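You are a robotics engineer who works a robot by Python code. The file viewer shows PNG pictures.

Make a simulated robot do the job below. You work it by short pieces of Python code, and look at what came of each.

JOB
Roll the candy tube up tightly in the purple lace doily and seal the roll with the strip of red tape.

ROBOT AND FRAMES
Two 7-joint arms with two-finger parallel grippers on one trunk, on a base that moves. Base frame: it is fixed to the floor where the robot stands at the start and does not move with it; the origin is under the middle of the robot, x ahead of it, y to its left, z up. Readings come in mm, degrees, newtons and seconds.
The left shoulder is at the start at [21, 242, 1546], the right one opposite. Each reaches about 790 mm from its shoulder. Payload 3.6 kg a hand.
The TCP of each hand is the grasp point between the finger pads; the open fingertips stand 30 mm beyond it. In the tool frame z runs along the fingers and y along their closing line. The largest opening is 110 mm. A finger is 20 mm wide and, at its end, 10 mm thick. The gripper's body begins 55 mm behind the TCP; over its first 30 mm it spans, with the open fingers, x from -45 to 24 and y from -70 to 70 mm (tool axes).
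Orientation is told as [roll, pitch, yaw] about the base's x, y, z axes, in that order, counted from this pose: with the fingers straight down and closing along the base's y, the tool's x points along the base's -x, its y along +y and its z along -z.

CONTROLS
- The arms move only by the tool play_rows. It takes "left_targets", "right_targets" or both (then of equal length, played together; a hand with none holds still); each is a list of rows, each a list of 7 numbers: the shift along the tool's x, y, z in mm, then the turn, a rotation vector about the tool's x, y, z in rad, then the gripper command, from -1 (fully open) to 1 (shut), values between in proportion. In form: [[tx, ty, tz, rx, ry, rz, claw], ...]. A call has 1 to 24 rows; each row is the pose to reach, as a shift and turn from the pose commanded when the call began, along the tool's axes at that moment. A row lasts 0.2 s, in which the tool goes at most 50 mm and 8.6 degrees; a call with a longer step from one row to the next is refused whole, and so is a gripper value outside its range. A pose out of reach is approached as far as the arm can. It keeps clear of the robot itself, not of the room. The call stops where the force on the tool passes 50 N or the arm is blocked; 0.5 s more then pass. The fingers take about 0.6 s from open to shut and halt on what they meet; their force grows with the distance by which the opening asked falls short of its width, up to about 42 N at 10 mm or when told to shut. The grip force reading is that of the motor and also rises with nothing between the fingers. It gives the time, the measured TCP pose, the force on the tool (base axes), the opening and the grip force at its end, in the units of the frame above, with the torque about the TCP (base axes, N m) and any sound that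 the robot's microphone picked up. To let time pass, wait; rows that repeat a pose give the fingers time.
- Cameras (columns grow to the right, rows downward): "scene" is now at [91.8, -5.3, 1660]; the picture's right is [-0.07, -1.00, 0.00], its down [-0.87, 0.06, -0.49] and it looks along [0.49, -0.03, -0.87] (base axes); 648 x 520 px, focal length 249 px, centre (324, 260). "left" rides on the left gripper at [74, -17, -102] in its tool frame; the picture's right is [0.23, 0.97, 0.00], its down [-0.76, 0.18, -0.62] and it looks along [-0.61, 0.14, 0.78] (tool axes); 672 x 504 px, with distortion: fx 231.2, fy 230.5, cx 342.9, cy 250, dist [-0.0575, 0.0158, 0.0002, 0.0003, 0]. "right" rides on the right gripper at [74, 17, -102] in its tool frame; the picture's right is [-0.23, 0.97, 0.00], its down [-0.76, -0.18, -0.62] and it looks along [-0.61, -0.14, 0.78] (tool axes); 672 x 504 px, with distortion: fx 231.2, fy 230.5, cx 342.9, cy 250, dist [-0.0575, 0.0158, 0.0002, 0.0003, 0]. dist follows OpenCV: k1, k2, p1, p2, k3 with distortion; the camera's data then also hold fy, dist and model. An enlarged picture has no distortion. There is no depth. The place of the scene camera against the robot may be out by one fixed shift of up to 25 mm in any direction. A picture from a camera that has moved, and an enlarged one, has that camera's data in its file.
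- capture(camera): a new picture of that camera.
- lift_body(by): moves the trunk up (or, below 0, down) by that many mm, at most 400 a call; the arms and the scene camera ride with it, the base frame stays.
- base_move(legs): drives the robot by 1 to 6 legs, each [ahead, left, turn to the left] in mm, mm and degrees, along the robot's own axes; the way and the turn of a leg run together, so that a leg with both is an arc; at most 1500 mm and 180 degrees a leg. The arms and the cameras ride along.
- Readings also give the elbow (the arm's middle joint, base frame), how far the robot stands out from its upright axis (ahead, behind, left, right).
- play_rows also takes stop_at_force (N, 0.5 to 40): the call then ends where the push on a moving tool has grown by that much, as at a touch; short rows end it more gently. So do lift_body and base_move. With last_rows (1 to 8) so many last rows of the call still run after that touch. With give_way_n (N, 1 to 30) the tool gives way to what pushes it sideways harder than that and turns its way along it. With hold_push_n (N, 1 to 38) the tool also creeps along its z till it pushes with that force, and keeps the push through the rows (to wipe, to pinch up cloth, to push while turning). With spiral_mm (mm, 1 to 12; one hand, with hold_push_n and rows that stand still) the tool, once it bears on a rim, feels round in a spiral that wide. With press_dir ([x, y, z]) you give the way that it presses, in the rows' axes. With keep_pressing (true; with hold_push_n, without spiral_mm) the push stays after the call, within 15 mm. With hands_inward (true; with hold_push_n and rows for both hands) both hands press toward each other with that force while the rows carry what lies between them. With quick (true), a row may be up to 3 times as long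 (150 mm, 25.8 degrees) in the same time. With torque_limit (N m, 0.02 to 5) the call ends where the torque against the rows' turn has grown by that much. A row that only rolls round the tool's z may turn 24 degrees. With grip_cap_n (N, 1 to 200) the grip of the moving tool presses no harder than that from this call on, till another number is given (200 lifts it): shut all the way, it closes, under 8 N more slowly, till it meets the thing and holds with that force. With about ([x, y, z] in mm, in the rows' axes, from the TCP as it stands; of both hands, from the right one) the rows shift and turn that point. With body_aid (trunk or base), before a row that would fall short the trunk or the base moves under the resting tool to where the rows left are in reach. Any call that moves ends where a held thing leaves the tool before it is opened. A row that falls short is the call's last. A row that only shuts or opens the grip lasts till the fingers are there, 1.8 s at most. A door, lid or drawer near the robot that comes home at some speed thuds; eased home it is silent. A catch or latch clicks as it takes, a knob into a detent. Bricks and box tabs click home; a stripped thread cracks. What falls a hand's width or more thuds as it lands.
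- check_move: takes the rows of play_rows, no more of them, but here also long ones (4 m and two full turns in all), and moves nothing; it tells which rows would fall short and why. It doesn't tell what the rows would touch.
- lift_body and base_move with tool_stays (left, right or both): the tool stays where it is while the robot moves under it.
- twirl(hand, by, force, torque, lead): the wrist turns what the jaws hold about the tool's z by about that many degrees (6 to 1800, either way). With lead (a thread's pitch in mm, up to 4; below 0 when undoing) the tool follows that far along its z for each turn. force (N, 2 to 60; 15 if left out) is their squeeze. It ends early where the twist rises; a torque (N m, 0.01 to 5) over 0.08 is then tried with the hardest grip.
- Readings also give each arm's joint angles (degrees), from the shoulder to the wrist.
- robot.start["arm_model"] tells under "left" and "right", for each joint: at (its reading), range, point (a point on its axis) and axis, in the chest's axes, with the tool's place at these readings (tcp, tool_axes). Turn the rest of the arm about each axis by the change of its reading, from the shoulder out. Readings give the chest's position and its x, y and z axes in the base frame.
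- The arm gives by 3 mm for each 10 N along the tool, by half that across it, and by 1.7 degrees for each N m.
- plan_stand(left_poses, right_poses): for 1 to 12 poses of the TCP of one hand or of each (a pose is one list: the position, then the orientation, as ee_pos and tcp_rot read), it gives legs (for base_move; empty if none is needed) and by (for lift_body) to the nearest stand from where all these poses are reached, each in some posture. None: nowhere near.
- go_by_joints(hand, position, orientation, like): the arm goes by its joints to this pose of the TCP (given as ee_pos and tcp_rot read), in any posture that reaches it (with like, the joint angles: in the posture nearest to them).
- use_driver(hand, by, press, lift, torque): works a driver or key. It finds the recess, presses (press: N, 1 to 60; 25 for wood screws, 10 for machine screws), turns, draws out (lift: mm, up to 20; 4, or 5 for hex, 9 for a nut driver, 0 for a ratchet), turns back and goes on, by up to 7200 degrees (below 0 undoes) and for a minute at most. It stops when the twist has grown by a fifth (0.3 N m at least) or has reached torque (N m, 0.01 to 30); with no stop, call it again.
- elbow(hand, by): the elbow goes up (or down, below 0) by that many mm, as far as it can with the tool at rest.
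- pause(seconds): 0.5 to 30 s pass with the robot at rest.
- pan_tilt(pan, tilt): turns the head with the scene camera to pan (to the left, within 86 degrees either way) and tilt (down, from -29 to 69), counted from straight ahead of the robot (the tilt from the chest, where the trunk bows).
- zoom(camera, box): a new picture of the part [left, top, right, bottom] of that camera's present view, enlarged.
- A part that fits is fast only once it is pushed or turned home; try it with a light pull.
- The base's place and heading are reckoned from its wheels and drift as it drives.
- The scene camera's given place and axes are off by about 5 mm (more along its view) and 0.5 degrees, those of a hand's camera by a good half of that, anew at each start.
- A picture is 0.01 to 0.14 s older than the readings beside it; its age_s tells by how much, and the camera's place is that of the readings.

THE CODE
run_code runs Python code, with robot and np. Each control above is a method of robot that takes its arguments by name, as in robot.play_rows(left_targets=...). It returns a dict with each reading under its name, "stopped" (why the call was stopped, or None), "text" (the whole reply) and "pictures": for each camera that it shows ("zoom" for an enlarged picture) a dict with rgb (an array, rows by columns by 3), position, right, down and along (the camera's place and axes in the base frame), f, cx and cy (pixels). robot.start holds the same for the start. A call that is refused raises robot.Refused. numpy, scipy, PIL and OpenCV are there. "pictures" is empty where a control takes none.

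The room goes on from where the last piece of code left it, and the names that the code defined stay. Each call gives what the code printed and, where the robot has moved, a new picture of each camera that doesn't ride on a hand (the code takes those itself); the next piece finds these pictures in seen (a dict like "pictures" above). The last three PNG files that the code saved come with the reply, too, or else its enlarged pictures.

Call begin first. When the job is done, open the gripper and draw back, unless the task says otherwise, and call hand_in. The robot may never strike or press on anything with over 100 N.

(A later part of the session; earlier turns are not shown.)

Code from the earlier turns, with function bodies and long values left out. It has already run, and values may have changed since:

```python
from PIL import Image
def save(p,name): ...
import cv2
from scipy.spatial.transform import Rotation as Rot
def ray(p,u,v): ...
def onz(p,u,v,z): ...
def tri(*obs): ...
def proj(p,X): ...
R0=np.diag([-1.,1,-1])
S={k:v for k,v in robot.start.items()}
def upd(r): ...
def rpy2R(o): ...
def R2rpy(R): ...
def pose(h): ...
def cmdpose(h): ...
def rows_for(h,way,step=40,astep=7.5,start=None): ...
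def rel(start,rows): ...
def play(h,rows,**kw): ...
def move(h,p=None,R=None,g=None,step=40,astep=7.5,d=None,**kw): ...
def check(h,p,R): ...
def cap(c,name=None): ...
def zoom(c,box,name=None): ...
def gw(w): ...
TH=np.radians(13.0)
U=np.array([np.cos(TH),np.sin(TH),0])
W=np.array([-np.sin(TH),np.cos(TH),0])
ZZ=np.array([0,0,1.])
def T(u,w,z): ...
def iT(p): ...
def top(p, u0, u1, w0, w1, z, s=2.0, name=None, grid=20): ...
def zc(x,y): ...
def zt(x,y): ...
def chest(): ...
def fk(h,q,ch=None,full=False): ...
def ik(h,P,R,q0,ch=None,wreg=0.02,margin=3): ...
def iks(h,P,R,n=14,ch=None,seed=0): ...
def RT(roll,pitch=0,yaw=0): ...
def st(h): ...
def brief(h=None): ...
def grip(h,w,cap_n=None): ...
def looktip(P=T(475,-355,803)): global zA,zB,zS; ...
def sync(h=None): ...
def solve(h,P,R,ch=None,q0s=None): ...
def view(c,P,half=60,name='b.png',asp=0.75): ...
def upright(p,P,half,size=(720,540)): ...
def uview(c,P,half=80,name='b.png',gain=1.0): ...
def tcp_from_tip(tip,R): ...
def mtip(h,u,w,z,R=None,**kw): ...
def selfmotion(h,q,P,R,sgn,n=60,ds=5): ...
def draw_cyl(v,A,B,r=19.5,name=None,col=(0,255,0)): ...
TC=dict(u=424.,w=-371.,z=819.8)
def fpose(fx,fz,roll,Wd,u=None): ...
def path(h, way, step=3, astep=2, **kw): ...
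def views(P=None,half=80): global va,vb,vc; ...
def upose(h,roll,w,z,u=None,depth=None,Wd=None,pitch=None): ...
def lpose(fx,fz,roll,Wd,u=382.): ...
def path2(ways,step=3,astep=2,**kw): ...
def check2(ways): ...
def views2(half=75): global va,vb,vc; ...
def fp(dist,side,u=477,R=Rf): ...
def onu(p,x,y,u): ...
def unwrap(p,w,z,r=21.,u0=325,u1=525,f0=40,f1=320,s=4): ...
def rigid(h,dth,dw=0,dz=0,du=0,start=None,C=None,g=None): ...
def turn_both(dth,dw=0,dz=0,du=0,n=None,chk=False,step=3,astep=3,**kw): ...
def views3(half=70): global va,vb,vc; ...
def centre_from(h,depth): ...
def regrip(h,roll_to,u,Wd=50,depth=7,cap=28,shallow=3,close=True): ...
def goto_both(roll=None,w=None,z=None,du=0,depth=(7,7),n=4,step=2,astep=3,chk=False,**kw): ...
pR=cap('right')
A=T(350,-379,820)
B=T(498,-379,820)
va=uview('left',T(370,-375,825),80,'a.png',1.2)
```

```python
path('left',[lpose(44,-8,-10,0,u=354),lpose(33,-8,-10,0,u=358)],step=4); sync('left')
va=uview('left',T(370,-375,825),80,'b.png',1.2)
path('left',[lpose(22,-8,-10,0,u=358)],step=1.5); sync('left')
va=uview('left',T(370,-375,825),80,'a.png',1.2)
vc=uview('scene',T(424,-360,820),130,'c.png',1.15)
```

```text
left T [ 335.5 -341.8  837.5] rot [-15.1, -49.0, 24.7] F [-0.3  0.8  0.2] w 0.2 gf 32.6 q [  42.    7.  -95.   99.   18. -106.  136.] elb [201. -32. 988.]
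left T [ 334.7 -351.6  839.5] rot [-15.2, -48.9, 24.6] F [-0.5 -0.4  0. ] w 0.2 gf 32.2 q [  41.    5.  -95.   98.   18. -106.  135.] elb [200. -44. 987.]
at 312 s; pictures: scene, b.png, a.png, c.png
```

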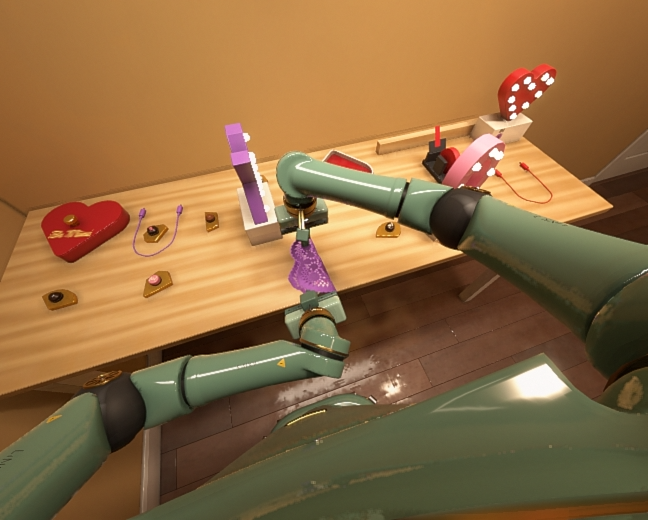

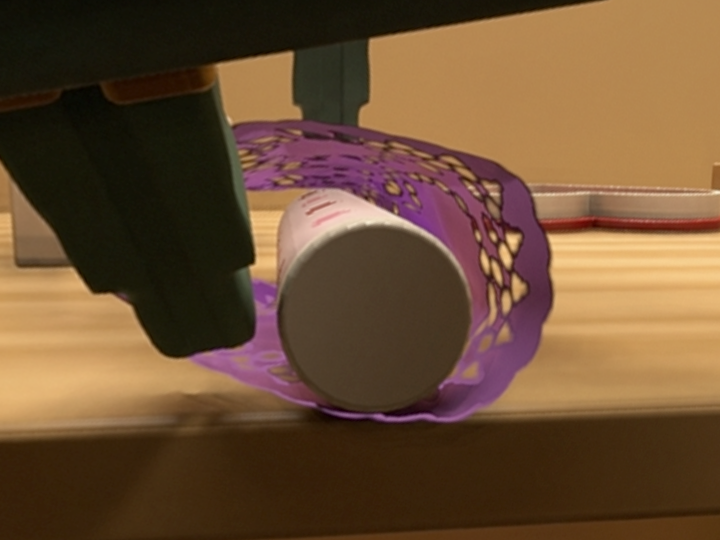

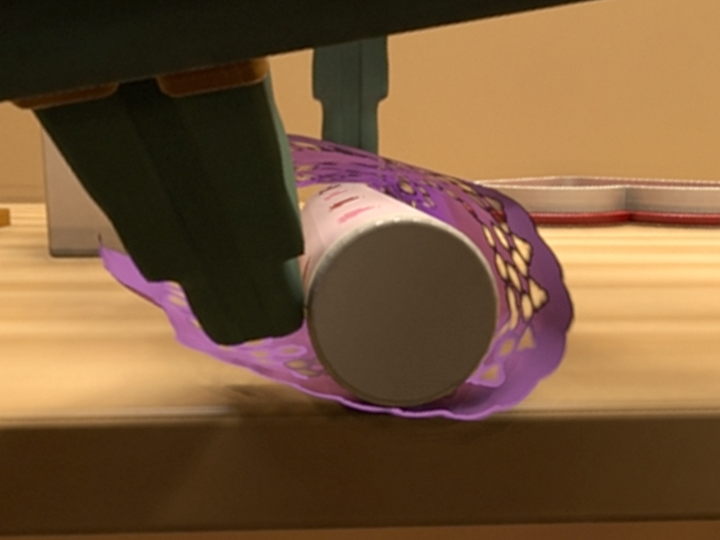

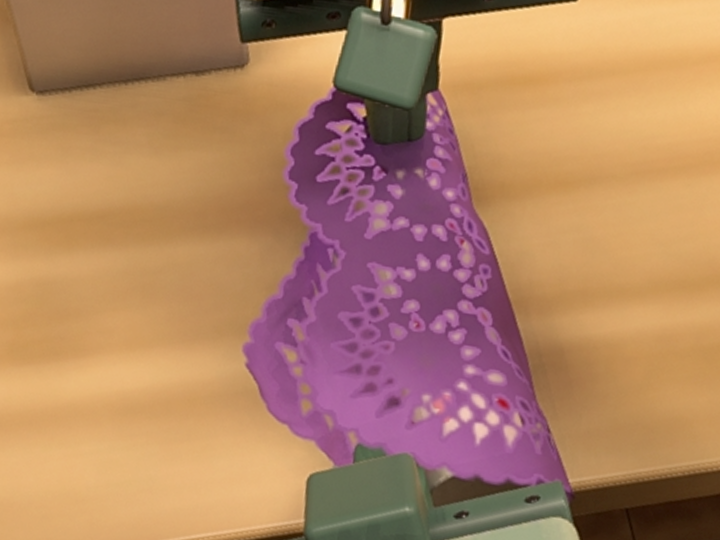

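```python
print([onu(va,*pt,350.5).round(1) for pt in [(307,310),(497,312),(402,222),(402,404)]])
path('left',[lpose(27,-10,0,0,u=360)],step=3,astep=3); sync('left')
path('left',[lpose(27,-12,0,0,u=380)],step=3); sync('left')
va=uview('left',T(370,-380,822),70,'b.png',1.2)
path('left',[lpose(26,-25,0,0,u=380)],step=0.8,stop_at_force=3); sync('left')
va=uview('left',T(370,-380,822),70,'a.png',1.2)
vc=uview('scene',T(424,-360,820),130,'c.png',1.15); brief()
```

```text
[array([ 350.5, -363.5,  820.4]), array([ 350.5, -401.2,  819.5]), array([ 350.5, -382. ,  837.6]), array([ 350.5, -382.4,  800.7])]
left T [ 336.8 -352.2  836.3] rot [-0.6, -50.2, 13.3] F [-0.4 -1.  -0.1] w 0.2 gf 32.7 q [  40.    1.  -93.   93.   21. -113.  130.] elb [195. -66. 986.]
left T [ 357.7 -353.1  835.8] rot [0.4, -50.0, 12.6] F [ 0.1  0.5 -0.1] w 0.2 gf 32.5 q [  43.    1.  -93.   90.   23. -110.  129.] elb [206. -65. 992.]
STOP stopped in row 13 (left hand): the force on the tool changed by as much as was asked; the commanded pose now lies on the row's line, as far along as the tool got
left T [ 356.2 -351.4  827.3] rot [0.3, -50.0, 12.8] F [ 0.3 -0.6  1.2] w 0.2 gf 32.5 q [  42.    1.  -94.   89.   22. -109.  129.] elb [204. -67. 994.]
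left T [ 356.2 -351.4  827.3] rot [0.3, -50.0, 12.8] F [ 0.3 -0.6  1.2] w 0.2 gf 32.5 q [  42.    1.  -94.   89.   22. -109.  129.] elb [204. -67. 994.]
right T [ 484.1 -378.4  868.9] rot [0.5, -0.3, 12.9] F [-1.2  0.3  5.6] w 0.0 gf 30.0 q [  62.   16.  -69.   72.   90. -107.   84.] elb [ 279. -582. 1082.]
at 319 s; pictures: scene, b.png, a.png, c.png
```

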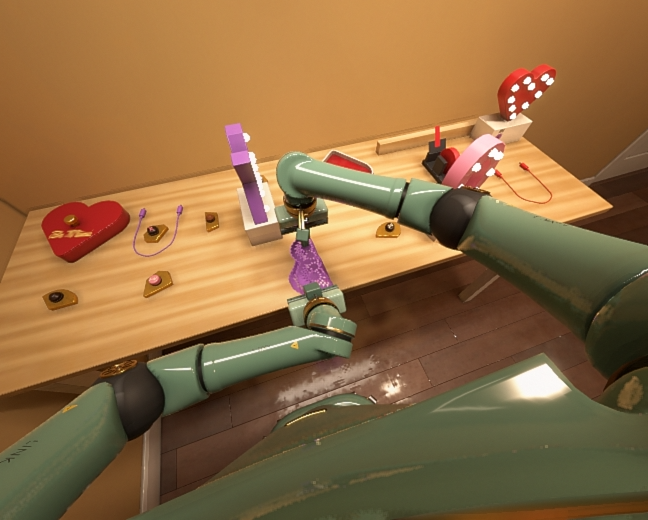

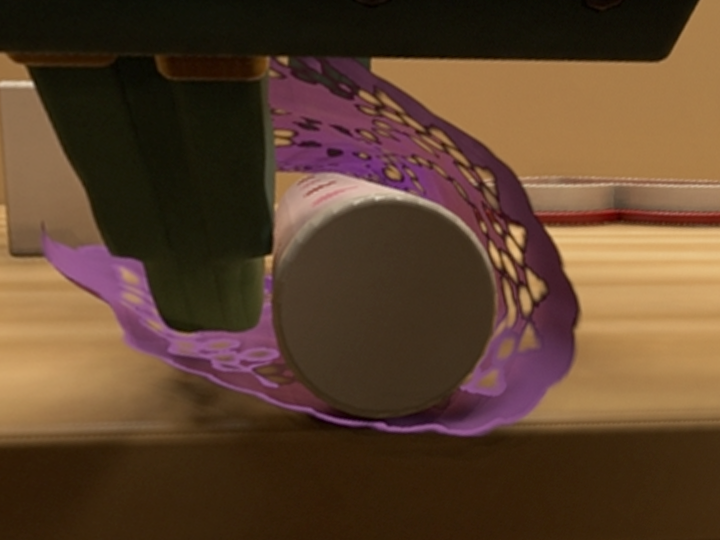

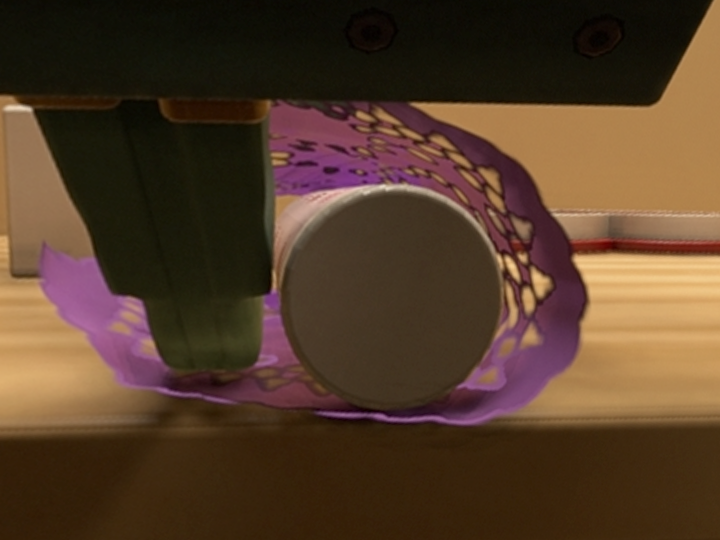

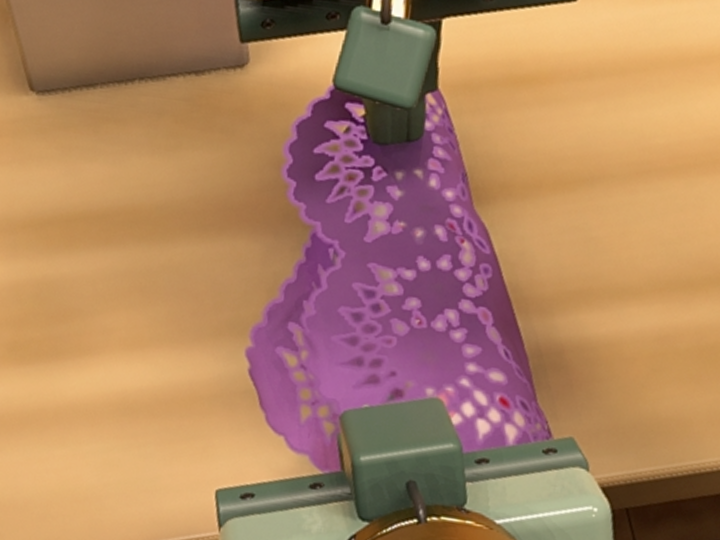

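```python
move('left',d=[0,0,-1.3]); 
pR0,RR0=pose('right'); C0=pR0+RR0[:,2]*(30+19.8); print(iT(C0))
rows=[(pR0,RR0,1.0)]*2
N=14
for i in range(1,N+1):
    f=i/N; d=17*f; th=26*f; side=d-20.3*np.radians(th)
    R_=Rot.from_rotvec(-U*np.radians(th)).as_matrix()@RR0
    rows.append((C0+W*d-R_[:,2]*(30+19.8)+R_[:,1]*side,R_,1.0))
sync('right')
r=play('right',rows+rows[-1:],hold_push_n=4); brief()
va=uview('left',T(370,-375,822),70,'a.png',1.2)
vb=uview('right',T(430,-360,820),100,'b.png',1.0)
vc=uview('scene',T(424,-360,820),130,'c.png',1.15)
```

```text
left T [ 356.3 -351.5  827.2] rot [0.3, -50.1, 12.7] F [0.2 1.  4.3] w 0.2 gf 32.3 q [  42.    1.  -94.   89.   22. -109.  129.] elb [204. -67. 994.]
[ 484.32597221 -378.05740117  819.10257885]
left T [ 356.3 -351.5  827.2] rot [0.2, -50.3, 12.7] F [ 0.2 -1.   4.2] w 0.2 gf 32.6 q [  42.    1.  -94.   89.   21. -108.  129.] elb [204. -67. 994.]
right T [ 483.  -334.4  860. ] rot [-25.7, -0.2, 12.9] F [-0.2  0.3  3. ] w 0.0 gf 29.7 q [  67.   -8.  -81.   43.   87. -122.   94.] elb [ 287. -454. 1104.]
at 323 s; pictures: scene, a.png, b.png, c.png
```

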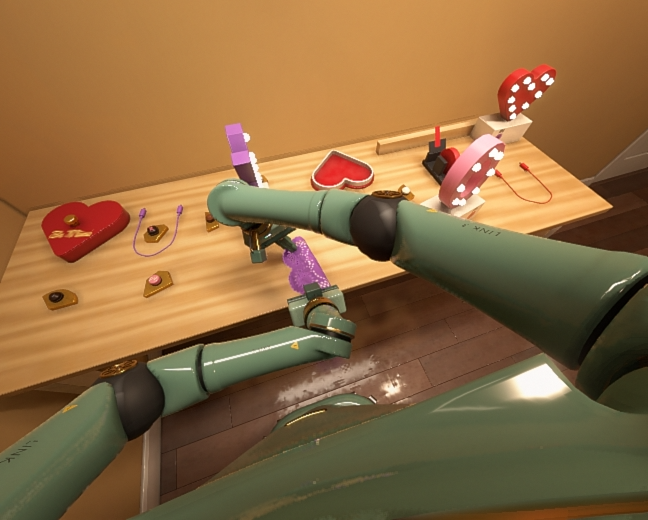

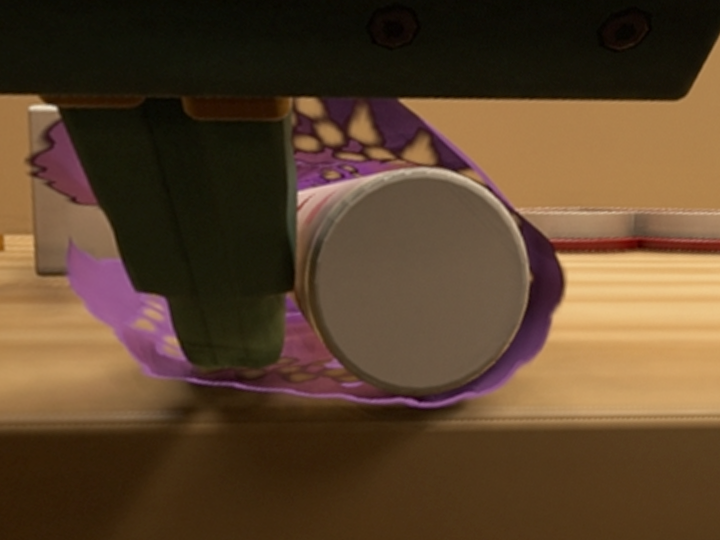

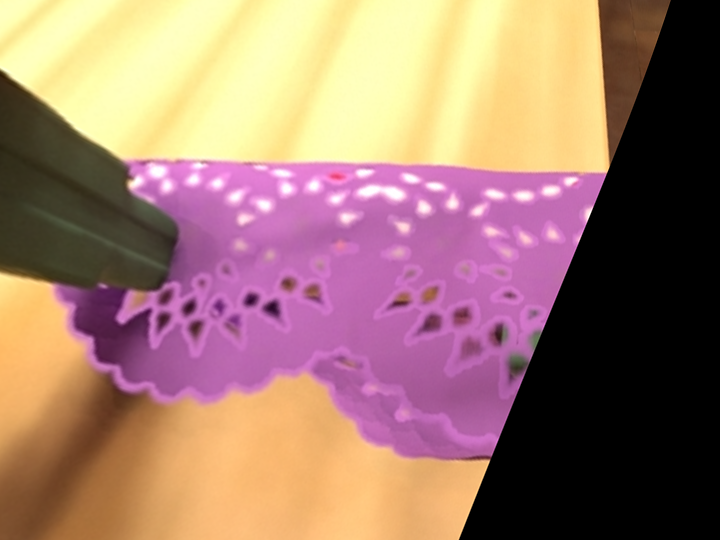

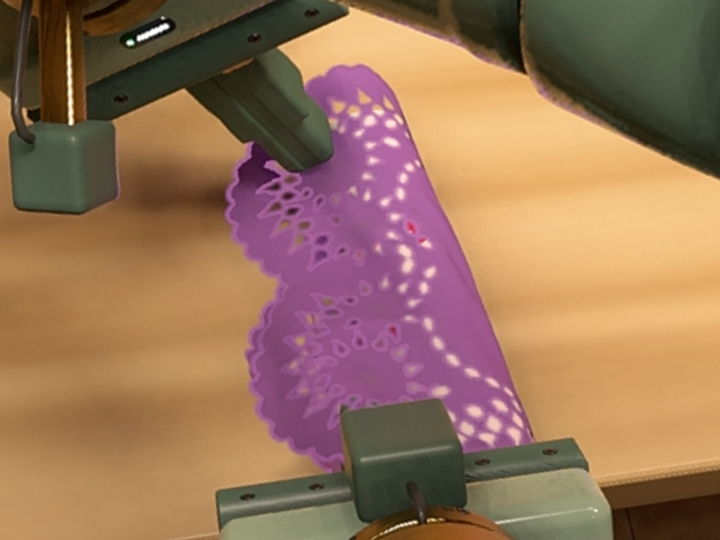

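```python
sync()
path('left',[lpose(30,-14,0,0,u=378),lpose(34,-10,0,0,u=345)],step=4); sync('left')
p,R_=pose('right'); move('right',p-R_[:,2]*35,step=5); sync('right')
path('right',[upose('right',-10,-350,915,u=470,Wd=110)],step=12,astep=5); sync('right')
path('left',[lpose(60,10,-15,0,u=345)],step=8,astep=5); sync('left')
va=uview('left',T(380,-370,822),85,'a.png',1.2)
pR=cap('right'); top(pR,310,540,-450,-250,803,3.4,'b.png',grid=10)
vc=uview('scene',T(424,-360,820),130,'c.png',1.15)
```

```text
left T [ 324.9 -344.4  836. ] rot [-0.3, -49.4, 13.5] F [-0.1  0.3  0.5] w 0.2 gf 32.4 q [  38.    3.  -92.   96.   20. -115.  130.] elb [186. -56. 979.]
right T [ 483.2 -319.2  890.4] rot [-25.6, -0.2, 13.0] F [-0.3  1.   0.8] w 0.0 gf 29.4 q [  69.   -9.  -79.   46.   92. -129.   99.] elb [ 293. -450. 1115.]
right T [ 471.4 -344.4  939.9] rot [-10.2, 0.0, 13.4] F [-0.6 -0.1  0. ] w 110.2 gf 0.0 q [  70.    9.  -72.   74.  104. -131.  106.] elb [ 303. -546. 1115.]
left T [ 318.8 -314.   857.4] rot [-22.7, -47.5, 29.8] F [-0.9 -0.9  0.1] w 0.2 gf 32.1 q [  39.   14.  -94.  110.   15. -106.  137.] elb [190.   6. 986.]
at 330 s; pictures: scene, a.png, b.png, c.png
```

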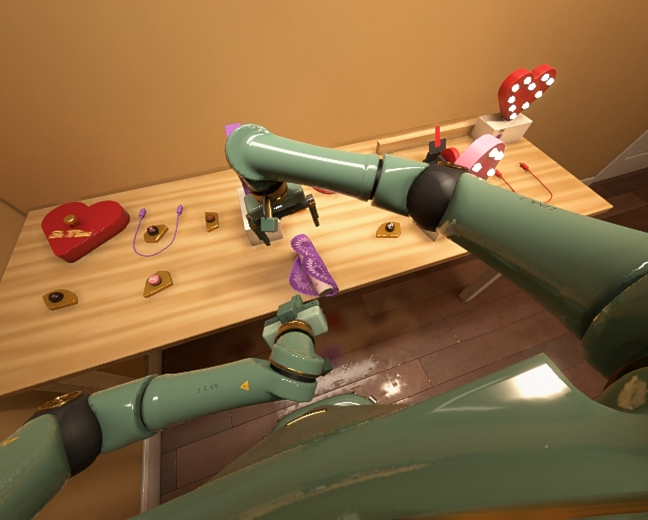

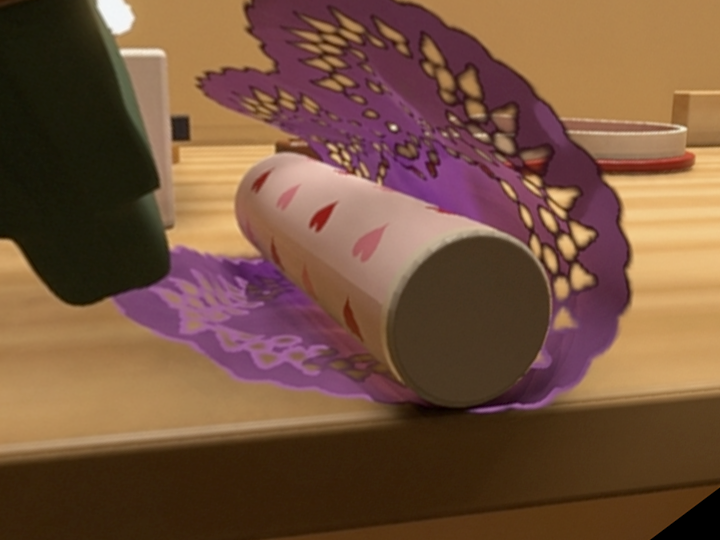

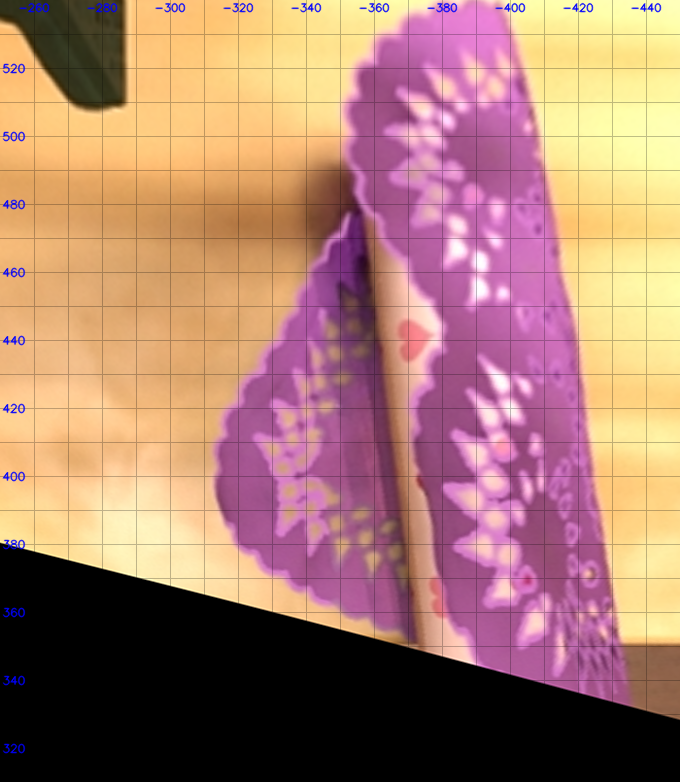

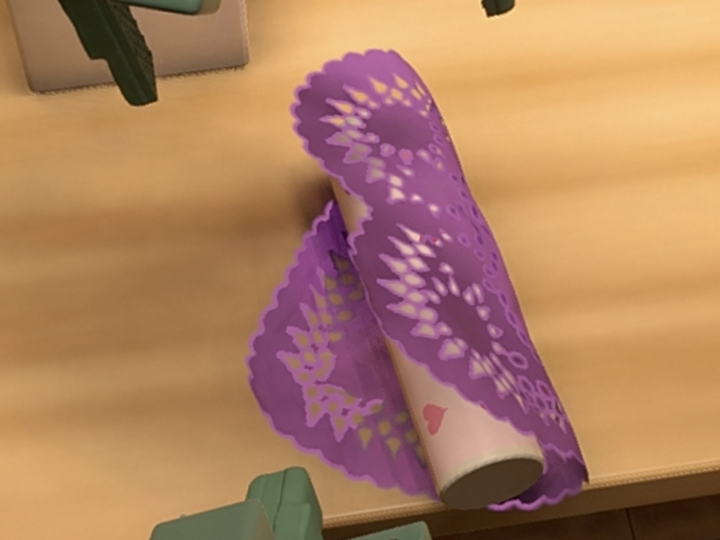

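```python
U0,W0=U.copy(),W.copy()
def T0(u,w,z): return U0*u+W0*w+ZZ*z
def iT0(p): p=np.array(p,float); return np.array([p@U0,p@W0,p[2]])
def setframe(deg):
    global TH,U,W,THD
    THD=deg;TH=np.radians(deg);U=np.array([np.cos(TH),np.sin(TH),0]);W=np.array([-np.sin(TH),np.cos(TH),0])
def RT(roll,pitch=0,yaw=0):
    return Rot.from_euler('z',THD,degrees=True).as_matrix()@Rot.from_euler('x',roll,degrees=True).as_matrix()@Rot.from_euler('y',pitch,degrees=True).as_matrix()@Rot.from_euler('z',yaw,degrees=True).as_matrix()@R0
setframe(20.5)
print(iT(T0(349,-391,820)),iT(T0(496,-372,820)))
vb=uview('right',T0(420,-375,820),100,None)
A=T(294,-433,820);B=T(443,-433,820)
def draw_tube(v,A,B,r=19.3,name=None):
    im=draw_cyl(v,A,B,r)
    ax=(B-A)/np.linalg.norm(B-A);n=np.cross(ax,v['position']-A);dd=np.linalg.norm(n);n/=dd;m=np.cross(n,ax)
    for s in(-1,1):
        off=r*(s*n*np.sqrt(1-(r/dd)**2)+m*r/dd)
        q=proj(v,[A+off,B+off]);cv2.line(im,tuple((q[0]*16).astype(int)),tuple((q[1]*16).astype(int)),(0,255,0),1,cv2.LINE_AA,4)
    if name: Image.fromarray(im).save(name)
draw_tube(va,A,B,name='a.png');draw_tube(vb,A,B,name='b.png');draw_tube(vc,A,B,name='c.png')
```

```text
[ 294.97851546 -433.20858188  820.        ] [ 443.20090774 -433.55847977  820.        ]
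at 330 s; pictures: a.png, b.png, c.png
```

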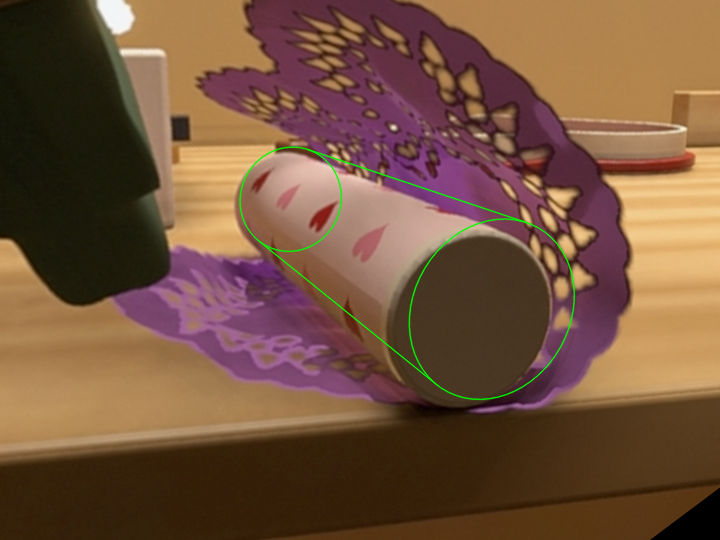

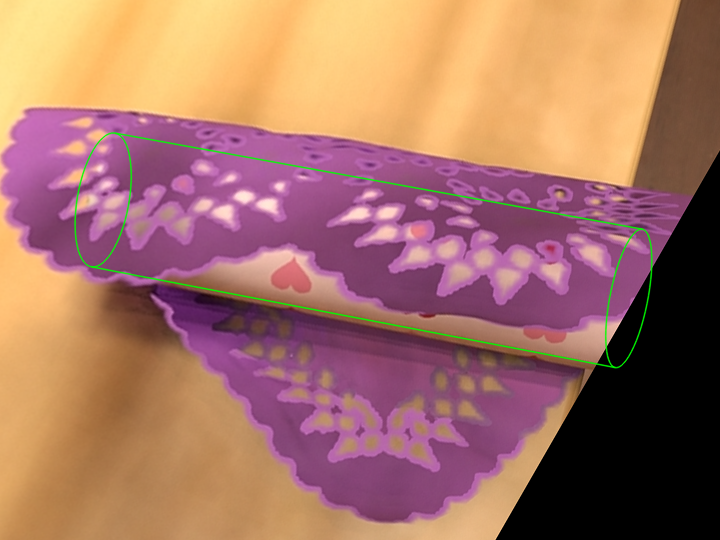

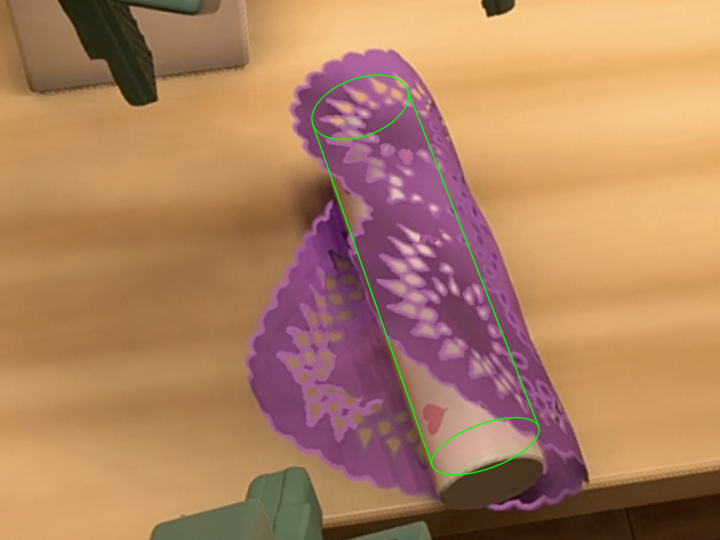

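```python
TC.update(u=368.5,w=-432.,z=820.)
UL,UR=337.,418.
wayL=[lpose(40,85,-8,0,u=UL-18),lpose(-55,85,-5,0,u=UL-18),lpose(-55,20,-3,0,u=UL-8),lpose(-48,10,0,0,u=UL),lpose(-4,26,12,50,u=UL),lpose(24,2,20,56,u=UL),upose('left',20,-432,820,u=UL),upose('left',-38,-420,830,u=UL)]
wayR=[fpose(20,85,0,0,u=UR),fpose(-55,85,15,0,u=UR),fpose(-55,20,20,0,u=UR),fpose(-48,10,20,0,u=UR),fpose(-4,26,20,50,u=UR),fpose(24,2,20,56,u=UR),upose('right',20,-432,820,u=UR),upose('right',-38,-420,830,u=UR)]
sync()
check2(list(zip(wayL,wayR)))
print(iT0(S['chest position']))
```

```text
left hand would fall short: row 6 (row 6: the arm would meet the robot's body; short by 34.0 mm and 7.0 degrees; another posture of the arm reaches the last pose; with body_aid the robot looks for a place from which the rows are in reach)
[-2.58856745e-01 -2.82071237e+02  1.24620000e+03]
at 330 s; pictures: scene
```

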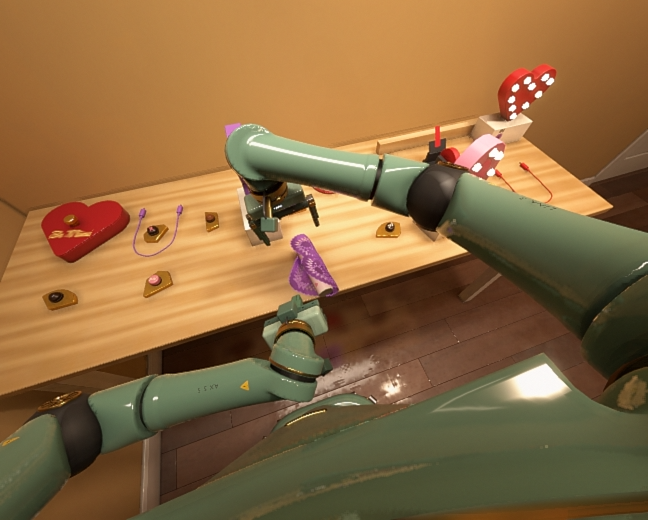

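```python
path('right',[fpose(10,90,0,0,u=UR)],step=12,astep=5); sync('right')
path('left',[lpose(60,40,-12,0,u=UL-25)],step=10,astep=5); sync('left')
x,y,hd=S['robot x, y, heading']; c=np.array(S['chest position']); off=np.linalg.norm(c[:2]-[x,y])
tgt=T(-55.5-off,-358,0)[:2]-[x,y]
a=np.radians(hd); leg=[float(tgt@[np.cos(a),np.sin(a)]),float(tgt@[-np.sin(a),np.cos(a)]),0]
print(leg,hd,off)
r=upd(robot.base_move(legs=[leg,[0,0,20.3-hd]],tool_stays='both')); sync()
print([l for l in r['text'].split('\n') if 'reach' in l],S['robot x, y, heading'],iT(S['chest position'])); brief()
check2(list(zip(wayL,wayR)))
va=uview('left',T(320,-425,822),85,None,1.2); vb=uview('right',T(370,-425,820),100,None)
A=T(294,-432,820);B=T(443,-432,820)
draw_tube(va,A,B,name='a.png');draw_tube(vb,A,B,name='b.png')
```

```text
right T [ 416.7 -423.8  940.5] rot [0.2, 0.1, 20.1] F [ 0.1 -0.5  0.3] w 0.0 gf 32.6 q [  65.   16.  -64.   82.  101. -124.   92.] elb [ 204. -621. 1095.]
left T [ 289.3 -366.   886.7] rot [-18.3, -48.8, 34.2] F [-0.  -0.9  0.5] w 0.2 gf 32.6 q [  36.    7.  -86.  107.   20. -119.  137.] elb [175. -54. 975.]
[-7.412949129136192, -88.67082301388605, 0] 12.5 40.28548125565834
[] [42.5, -375.3, 20.5] [ -55.97488526 -365.01263296 1247.3       ]
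left T [ 289.2 -369.2  885.6] rot [-18.2, -48.8, 34.3] F [-0.   0.9 -0.8] w 0.2 gf 32.5 q [  42.   18.  -89.  115.   20. -108.  131.] elb [145. -55. 999.]
right T [ 417.4 -426.3  940. ] rot [0.0, -0.1, 20.0] F [ 0.6 -0.4  0.2] w 0.0 gf 32.8 q [  65.   13.  -65.   79.  100. -123.   99.] elb [ 236. -652. 1099.]
every row is in reach
at 336 s; pictures: scene, a.png, b.png
```

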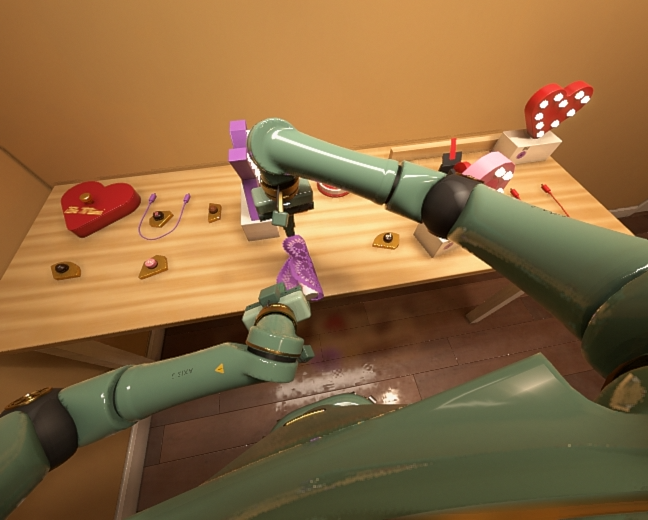

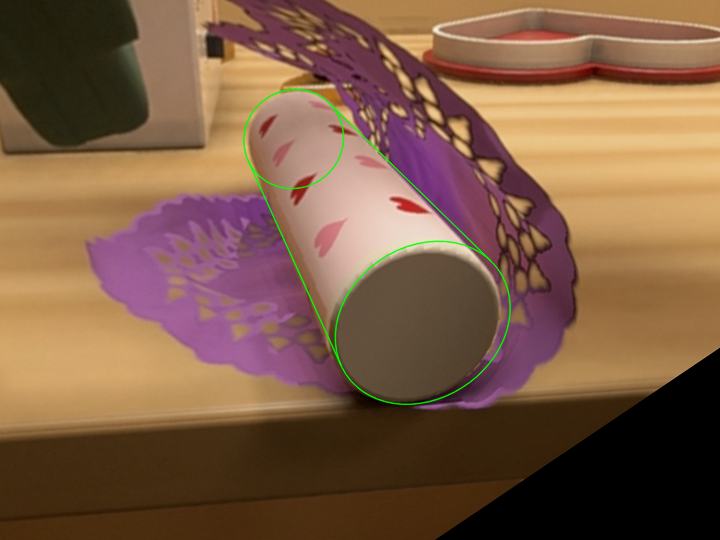

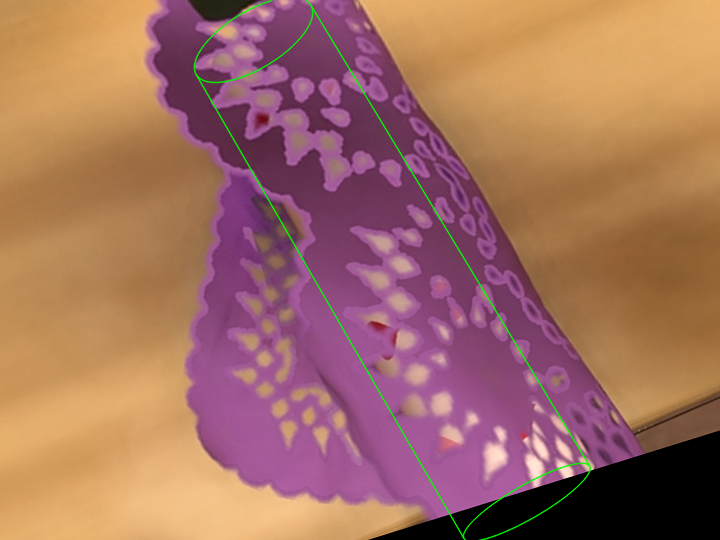

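```python
TC['w']=-432.5
wayL=[lpose(40,85,-8,0,u=UL-18),lpose(-56,85,-5,0,u=UL-18),lpose(-56,20,-3,0,u=UL-8),lpose(-50,10,0,0,u=UL)]
wayR=[fpose(-30,90,8,0,u=UR),fpose(-56,85,15,0,u=UR),fpose(-56,20,18,0,u=UR),fpose(-50,10,18,0,u=UR)]
path2(list(zip(wayL,wayR)),step=9,astep=4); sync()
def views4(half=70):
    global va,vb,vc
    va=uview('left',T(TC['u']-55,TC['w']+3,TC['z']),half,'a.png',1.3)
    vb=uview('right',T(TC['u']+15,TC['w']+3,TC['z']),90,'b.png',1.1)
    vc=uview('scene',T(TC['u'],TC['w']+5,TC['z']),100,'c.png',1.15)
views4(80)
```

```text
left T [ 313.7 -483.7  857.6] rot [0.3, -50.1, 20.1] F [-0.2  0.2 -0.5] w 0.2 gf 32.6 q [  45.   -8.  -92.   82.   25. -109.  127.] elb [ 156. -195. 1011.]
right T [ 418.  -492.5  857.6] rot [17.9, -0.2, 20.7] F [-0.2  0.3 -0.2] w 0.0 gf 32.3 q [ 49.  24. -51.  78.  90. -99.  68.] elb [ 180. -713. 1043.]
at 342 s; pictures: scene, a.png, b.png, c.png
```

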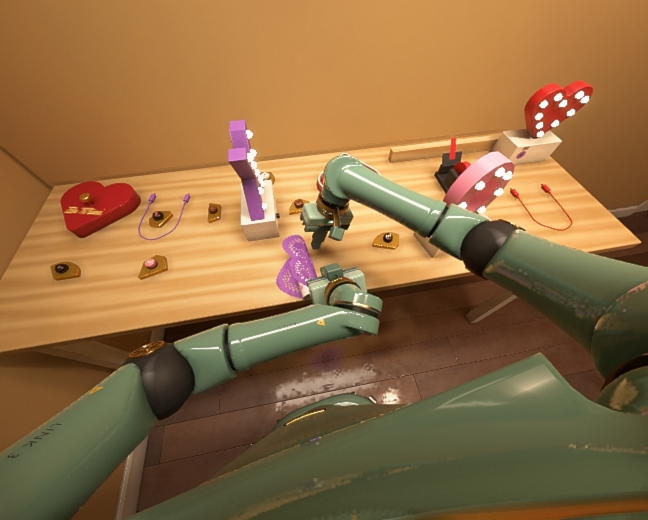

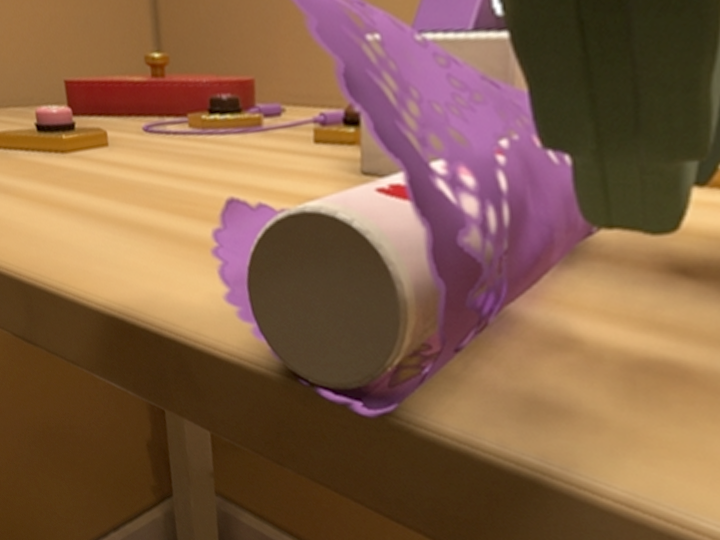

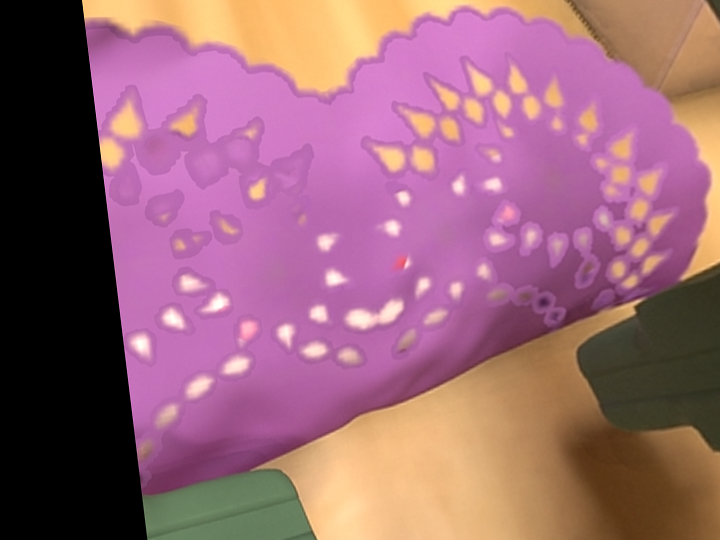

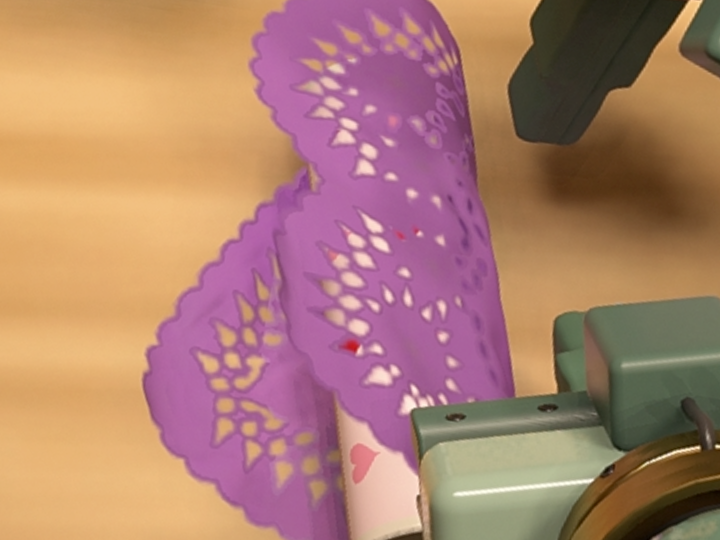

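```python
def both(fx,fz,rl,rr,Wd): return (lpose(fx,fz,rl,Wd,u=UL),fpose(fx,fz,rr,Wd,u=UR))
path2([both(-35,9,2,18,0),both(-27,17.5,5,18,10),both(-16,23.5,9,18,28),both(-4,26,13,18,46),both(6,25.5,16,19,54)],step=2.5); sync()
views4()
```

```text
left T [ 315.2 -459.5  862.2] rot [23.5, -47.2, 2.5] F [-0.8  0.5  0. ] w 54.2 gf 0.1 q [  44.  -10.  -90.   80.   30. -124.  120.] elb [ 149. -207. 1005.]
right T [ 418.2 -460.9  865.5] rot [19.1, 0.2, 20.3] F [ 0.7 -0.2  0.5] w 54.1 gf 0.1 q [ 50.  21. -52.  78.  90. -99.  71.] elb [ 184. -697. 1042.]
at 347 s; pictures: scene, a.png, b.png, c.png
```

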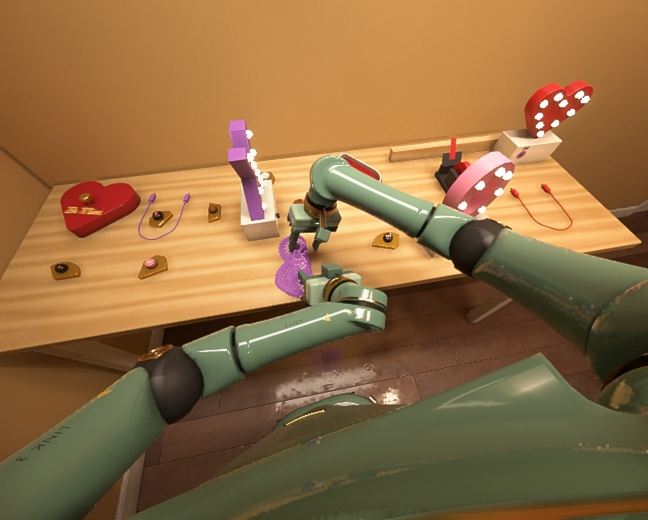

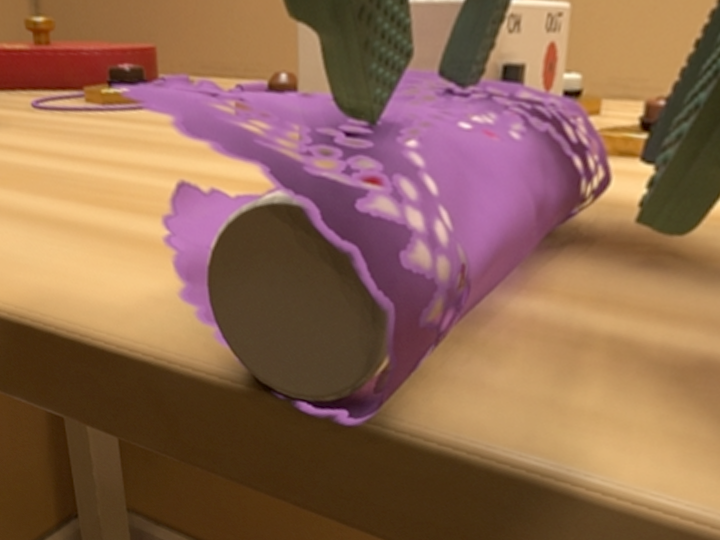

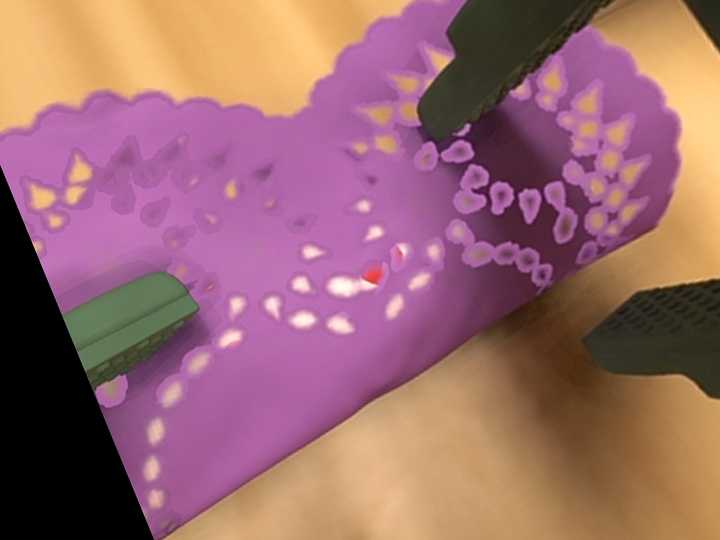

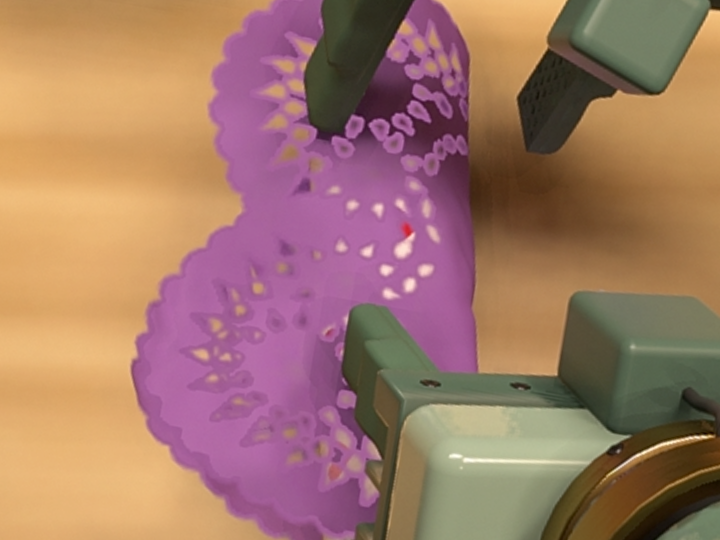

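```python
print([onu(va,*pt,294).round(1) for pt in [(208,290),(388,315),(285,200),(315,402)]])
A=T(294,-432.5,820);B=T(443,-432.5,820)
draw_tube(va,A,B,name='a.png')
vb=uview('right',T(390,-432,825),100,None); draw_tube(vb,A,B,r=21.5,name='b.png')
pR=cap('right'); top(pR,280,480,-490,-330,843,4,'c.png',grid=10);
```

```text
[array([ 294. , -407.5,  819.7]), array([ 294. , -442.2,  820.2]), array([ 294. , -423.9,  838. ]), array([ 294. , -428.5,  801.1])]
at 347 s; pictures: a.png, b.png, c.png
```

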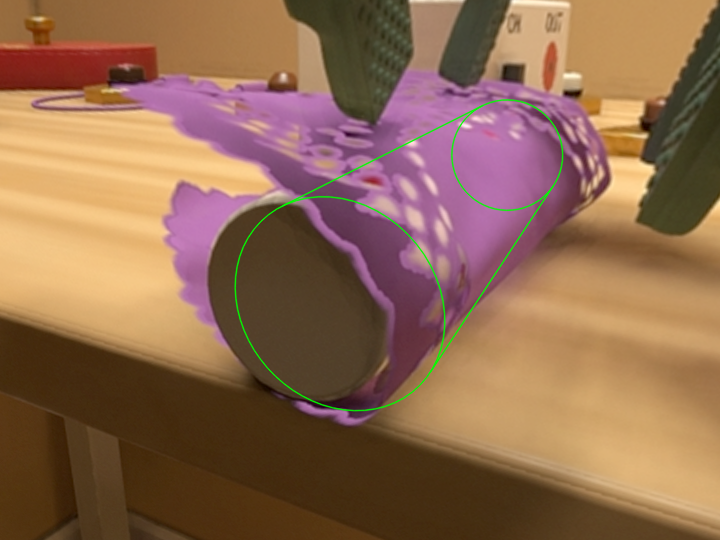

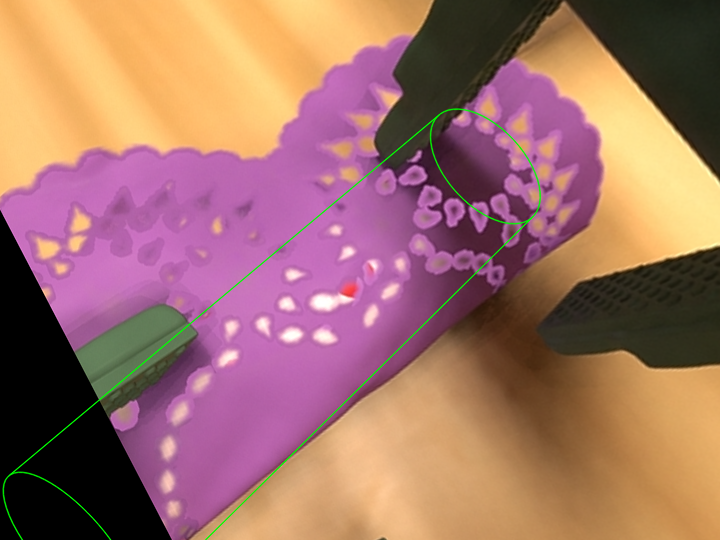

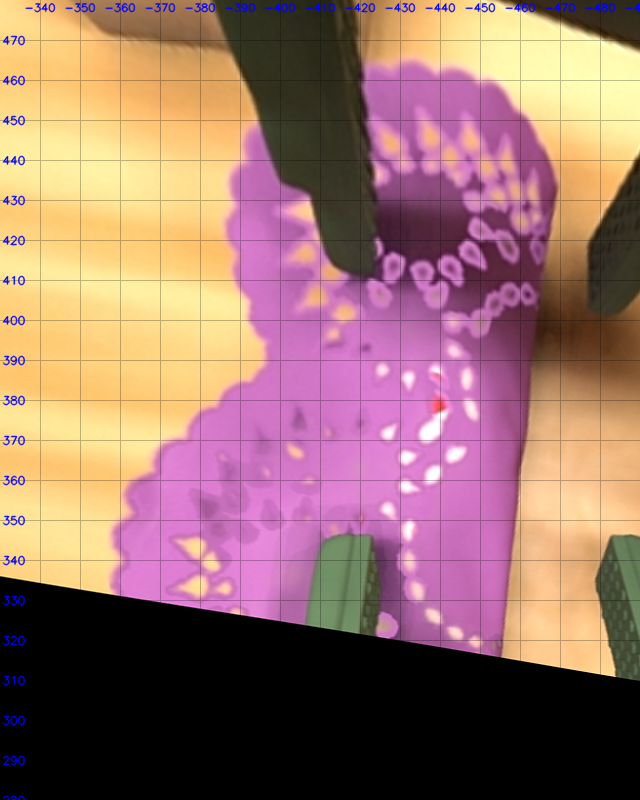

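```python
path2([both(-4,27,13,18,50),both(-16,27,10,18,46),both(-24,45,10,18,46),both(-24,70,10,18,46)],step=3); sync()
va=uview('left',T(320,-425,825),85,None,1.2)
draw_tube(va,A,B,name='a.png')
vb=uview('right',T(380,-425,825),100,None); draw_tube(vb,A,B,name='b.png')
vc=uview('scene',T(TC['u'],TC['w']+5,TC['z']),110,'c.png',1.15)
```

```text
left T [ 315.7 -484.3  912.5] rot [15.7, -49.0, 8.9] F [ 0.2  0.7 -0.4] w 45.8 gf 0.1 q [  44.  -12.  -84.   84.   31. -128.  121.] elb [ 149. -218. 1010.]
right T [ 417.7 -488.   912. ] rot [18.1, 0.2, 20.7] F [ 1.  -0.6 -0.4] w 46.2 gf 0.2 q [  53.   25.  -51.   84.   98. -107.   76.] elb [ 191. -721. 1061.]
at 352 s; pictures: scene, a.png, b.png, c.png
```

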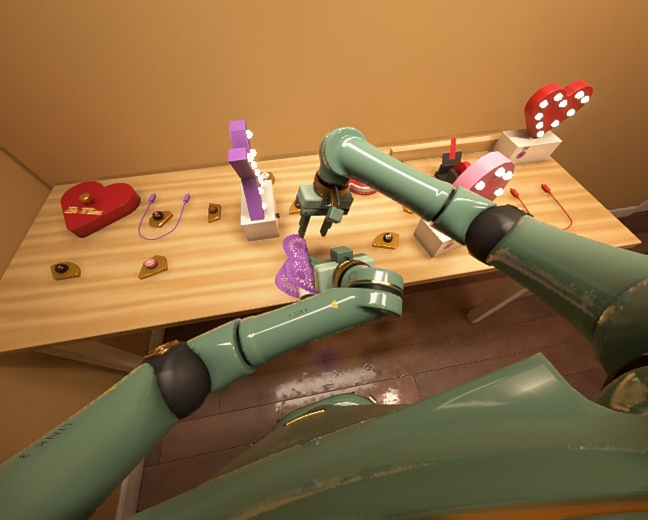

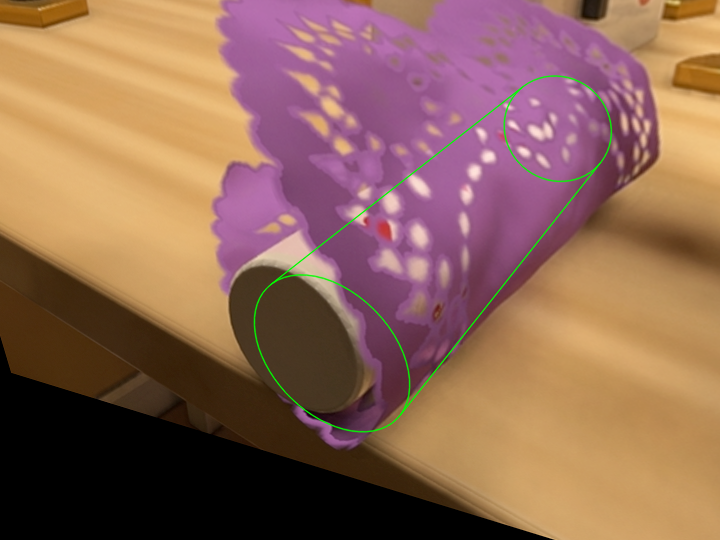

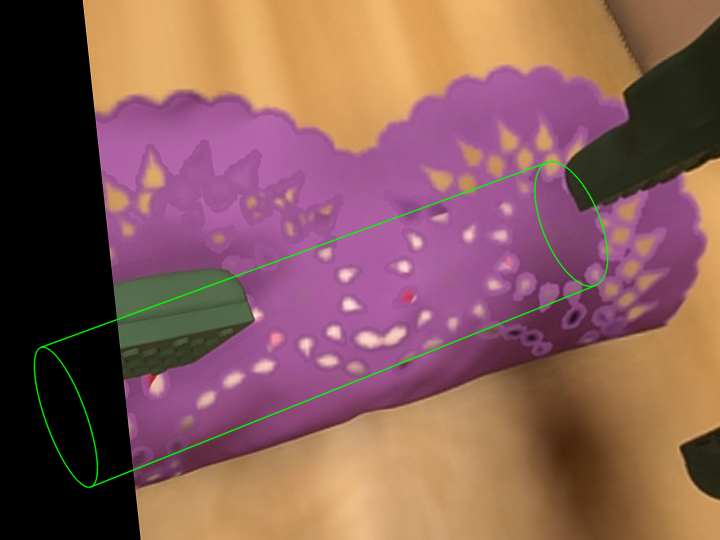

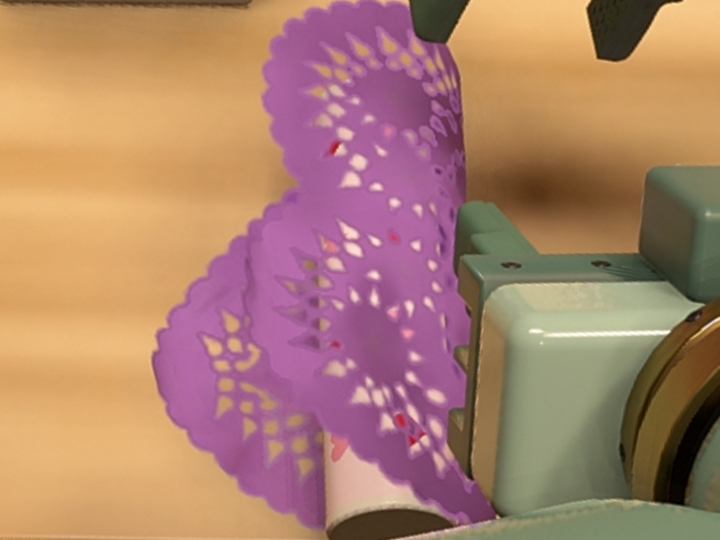

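```python
print(TC)
views4(90)
```

```text
{'u': 368.5, 'w': -432.5, 'z': 820.0}
at 352 s; pictures: a.png, b.png, c.png
```

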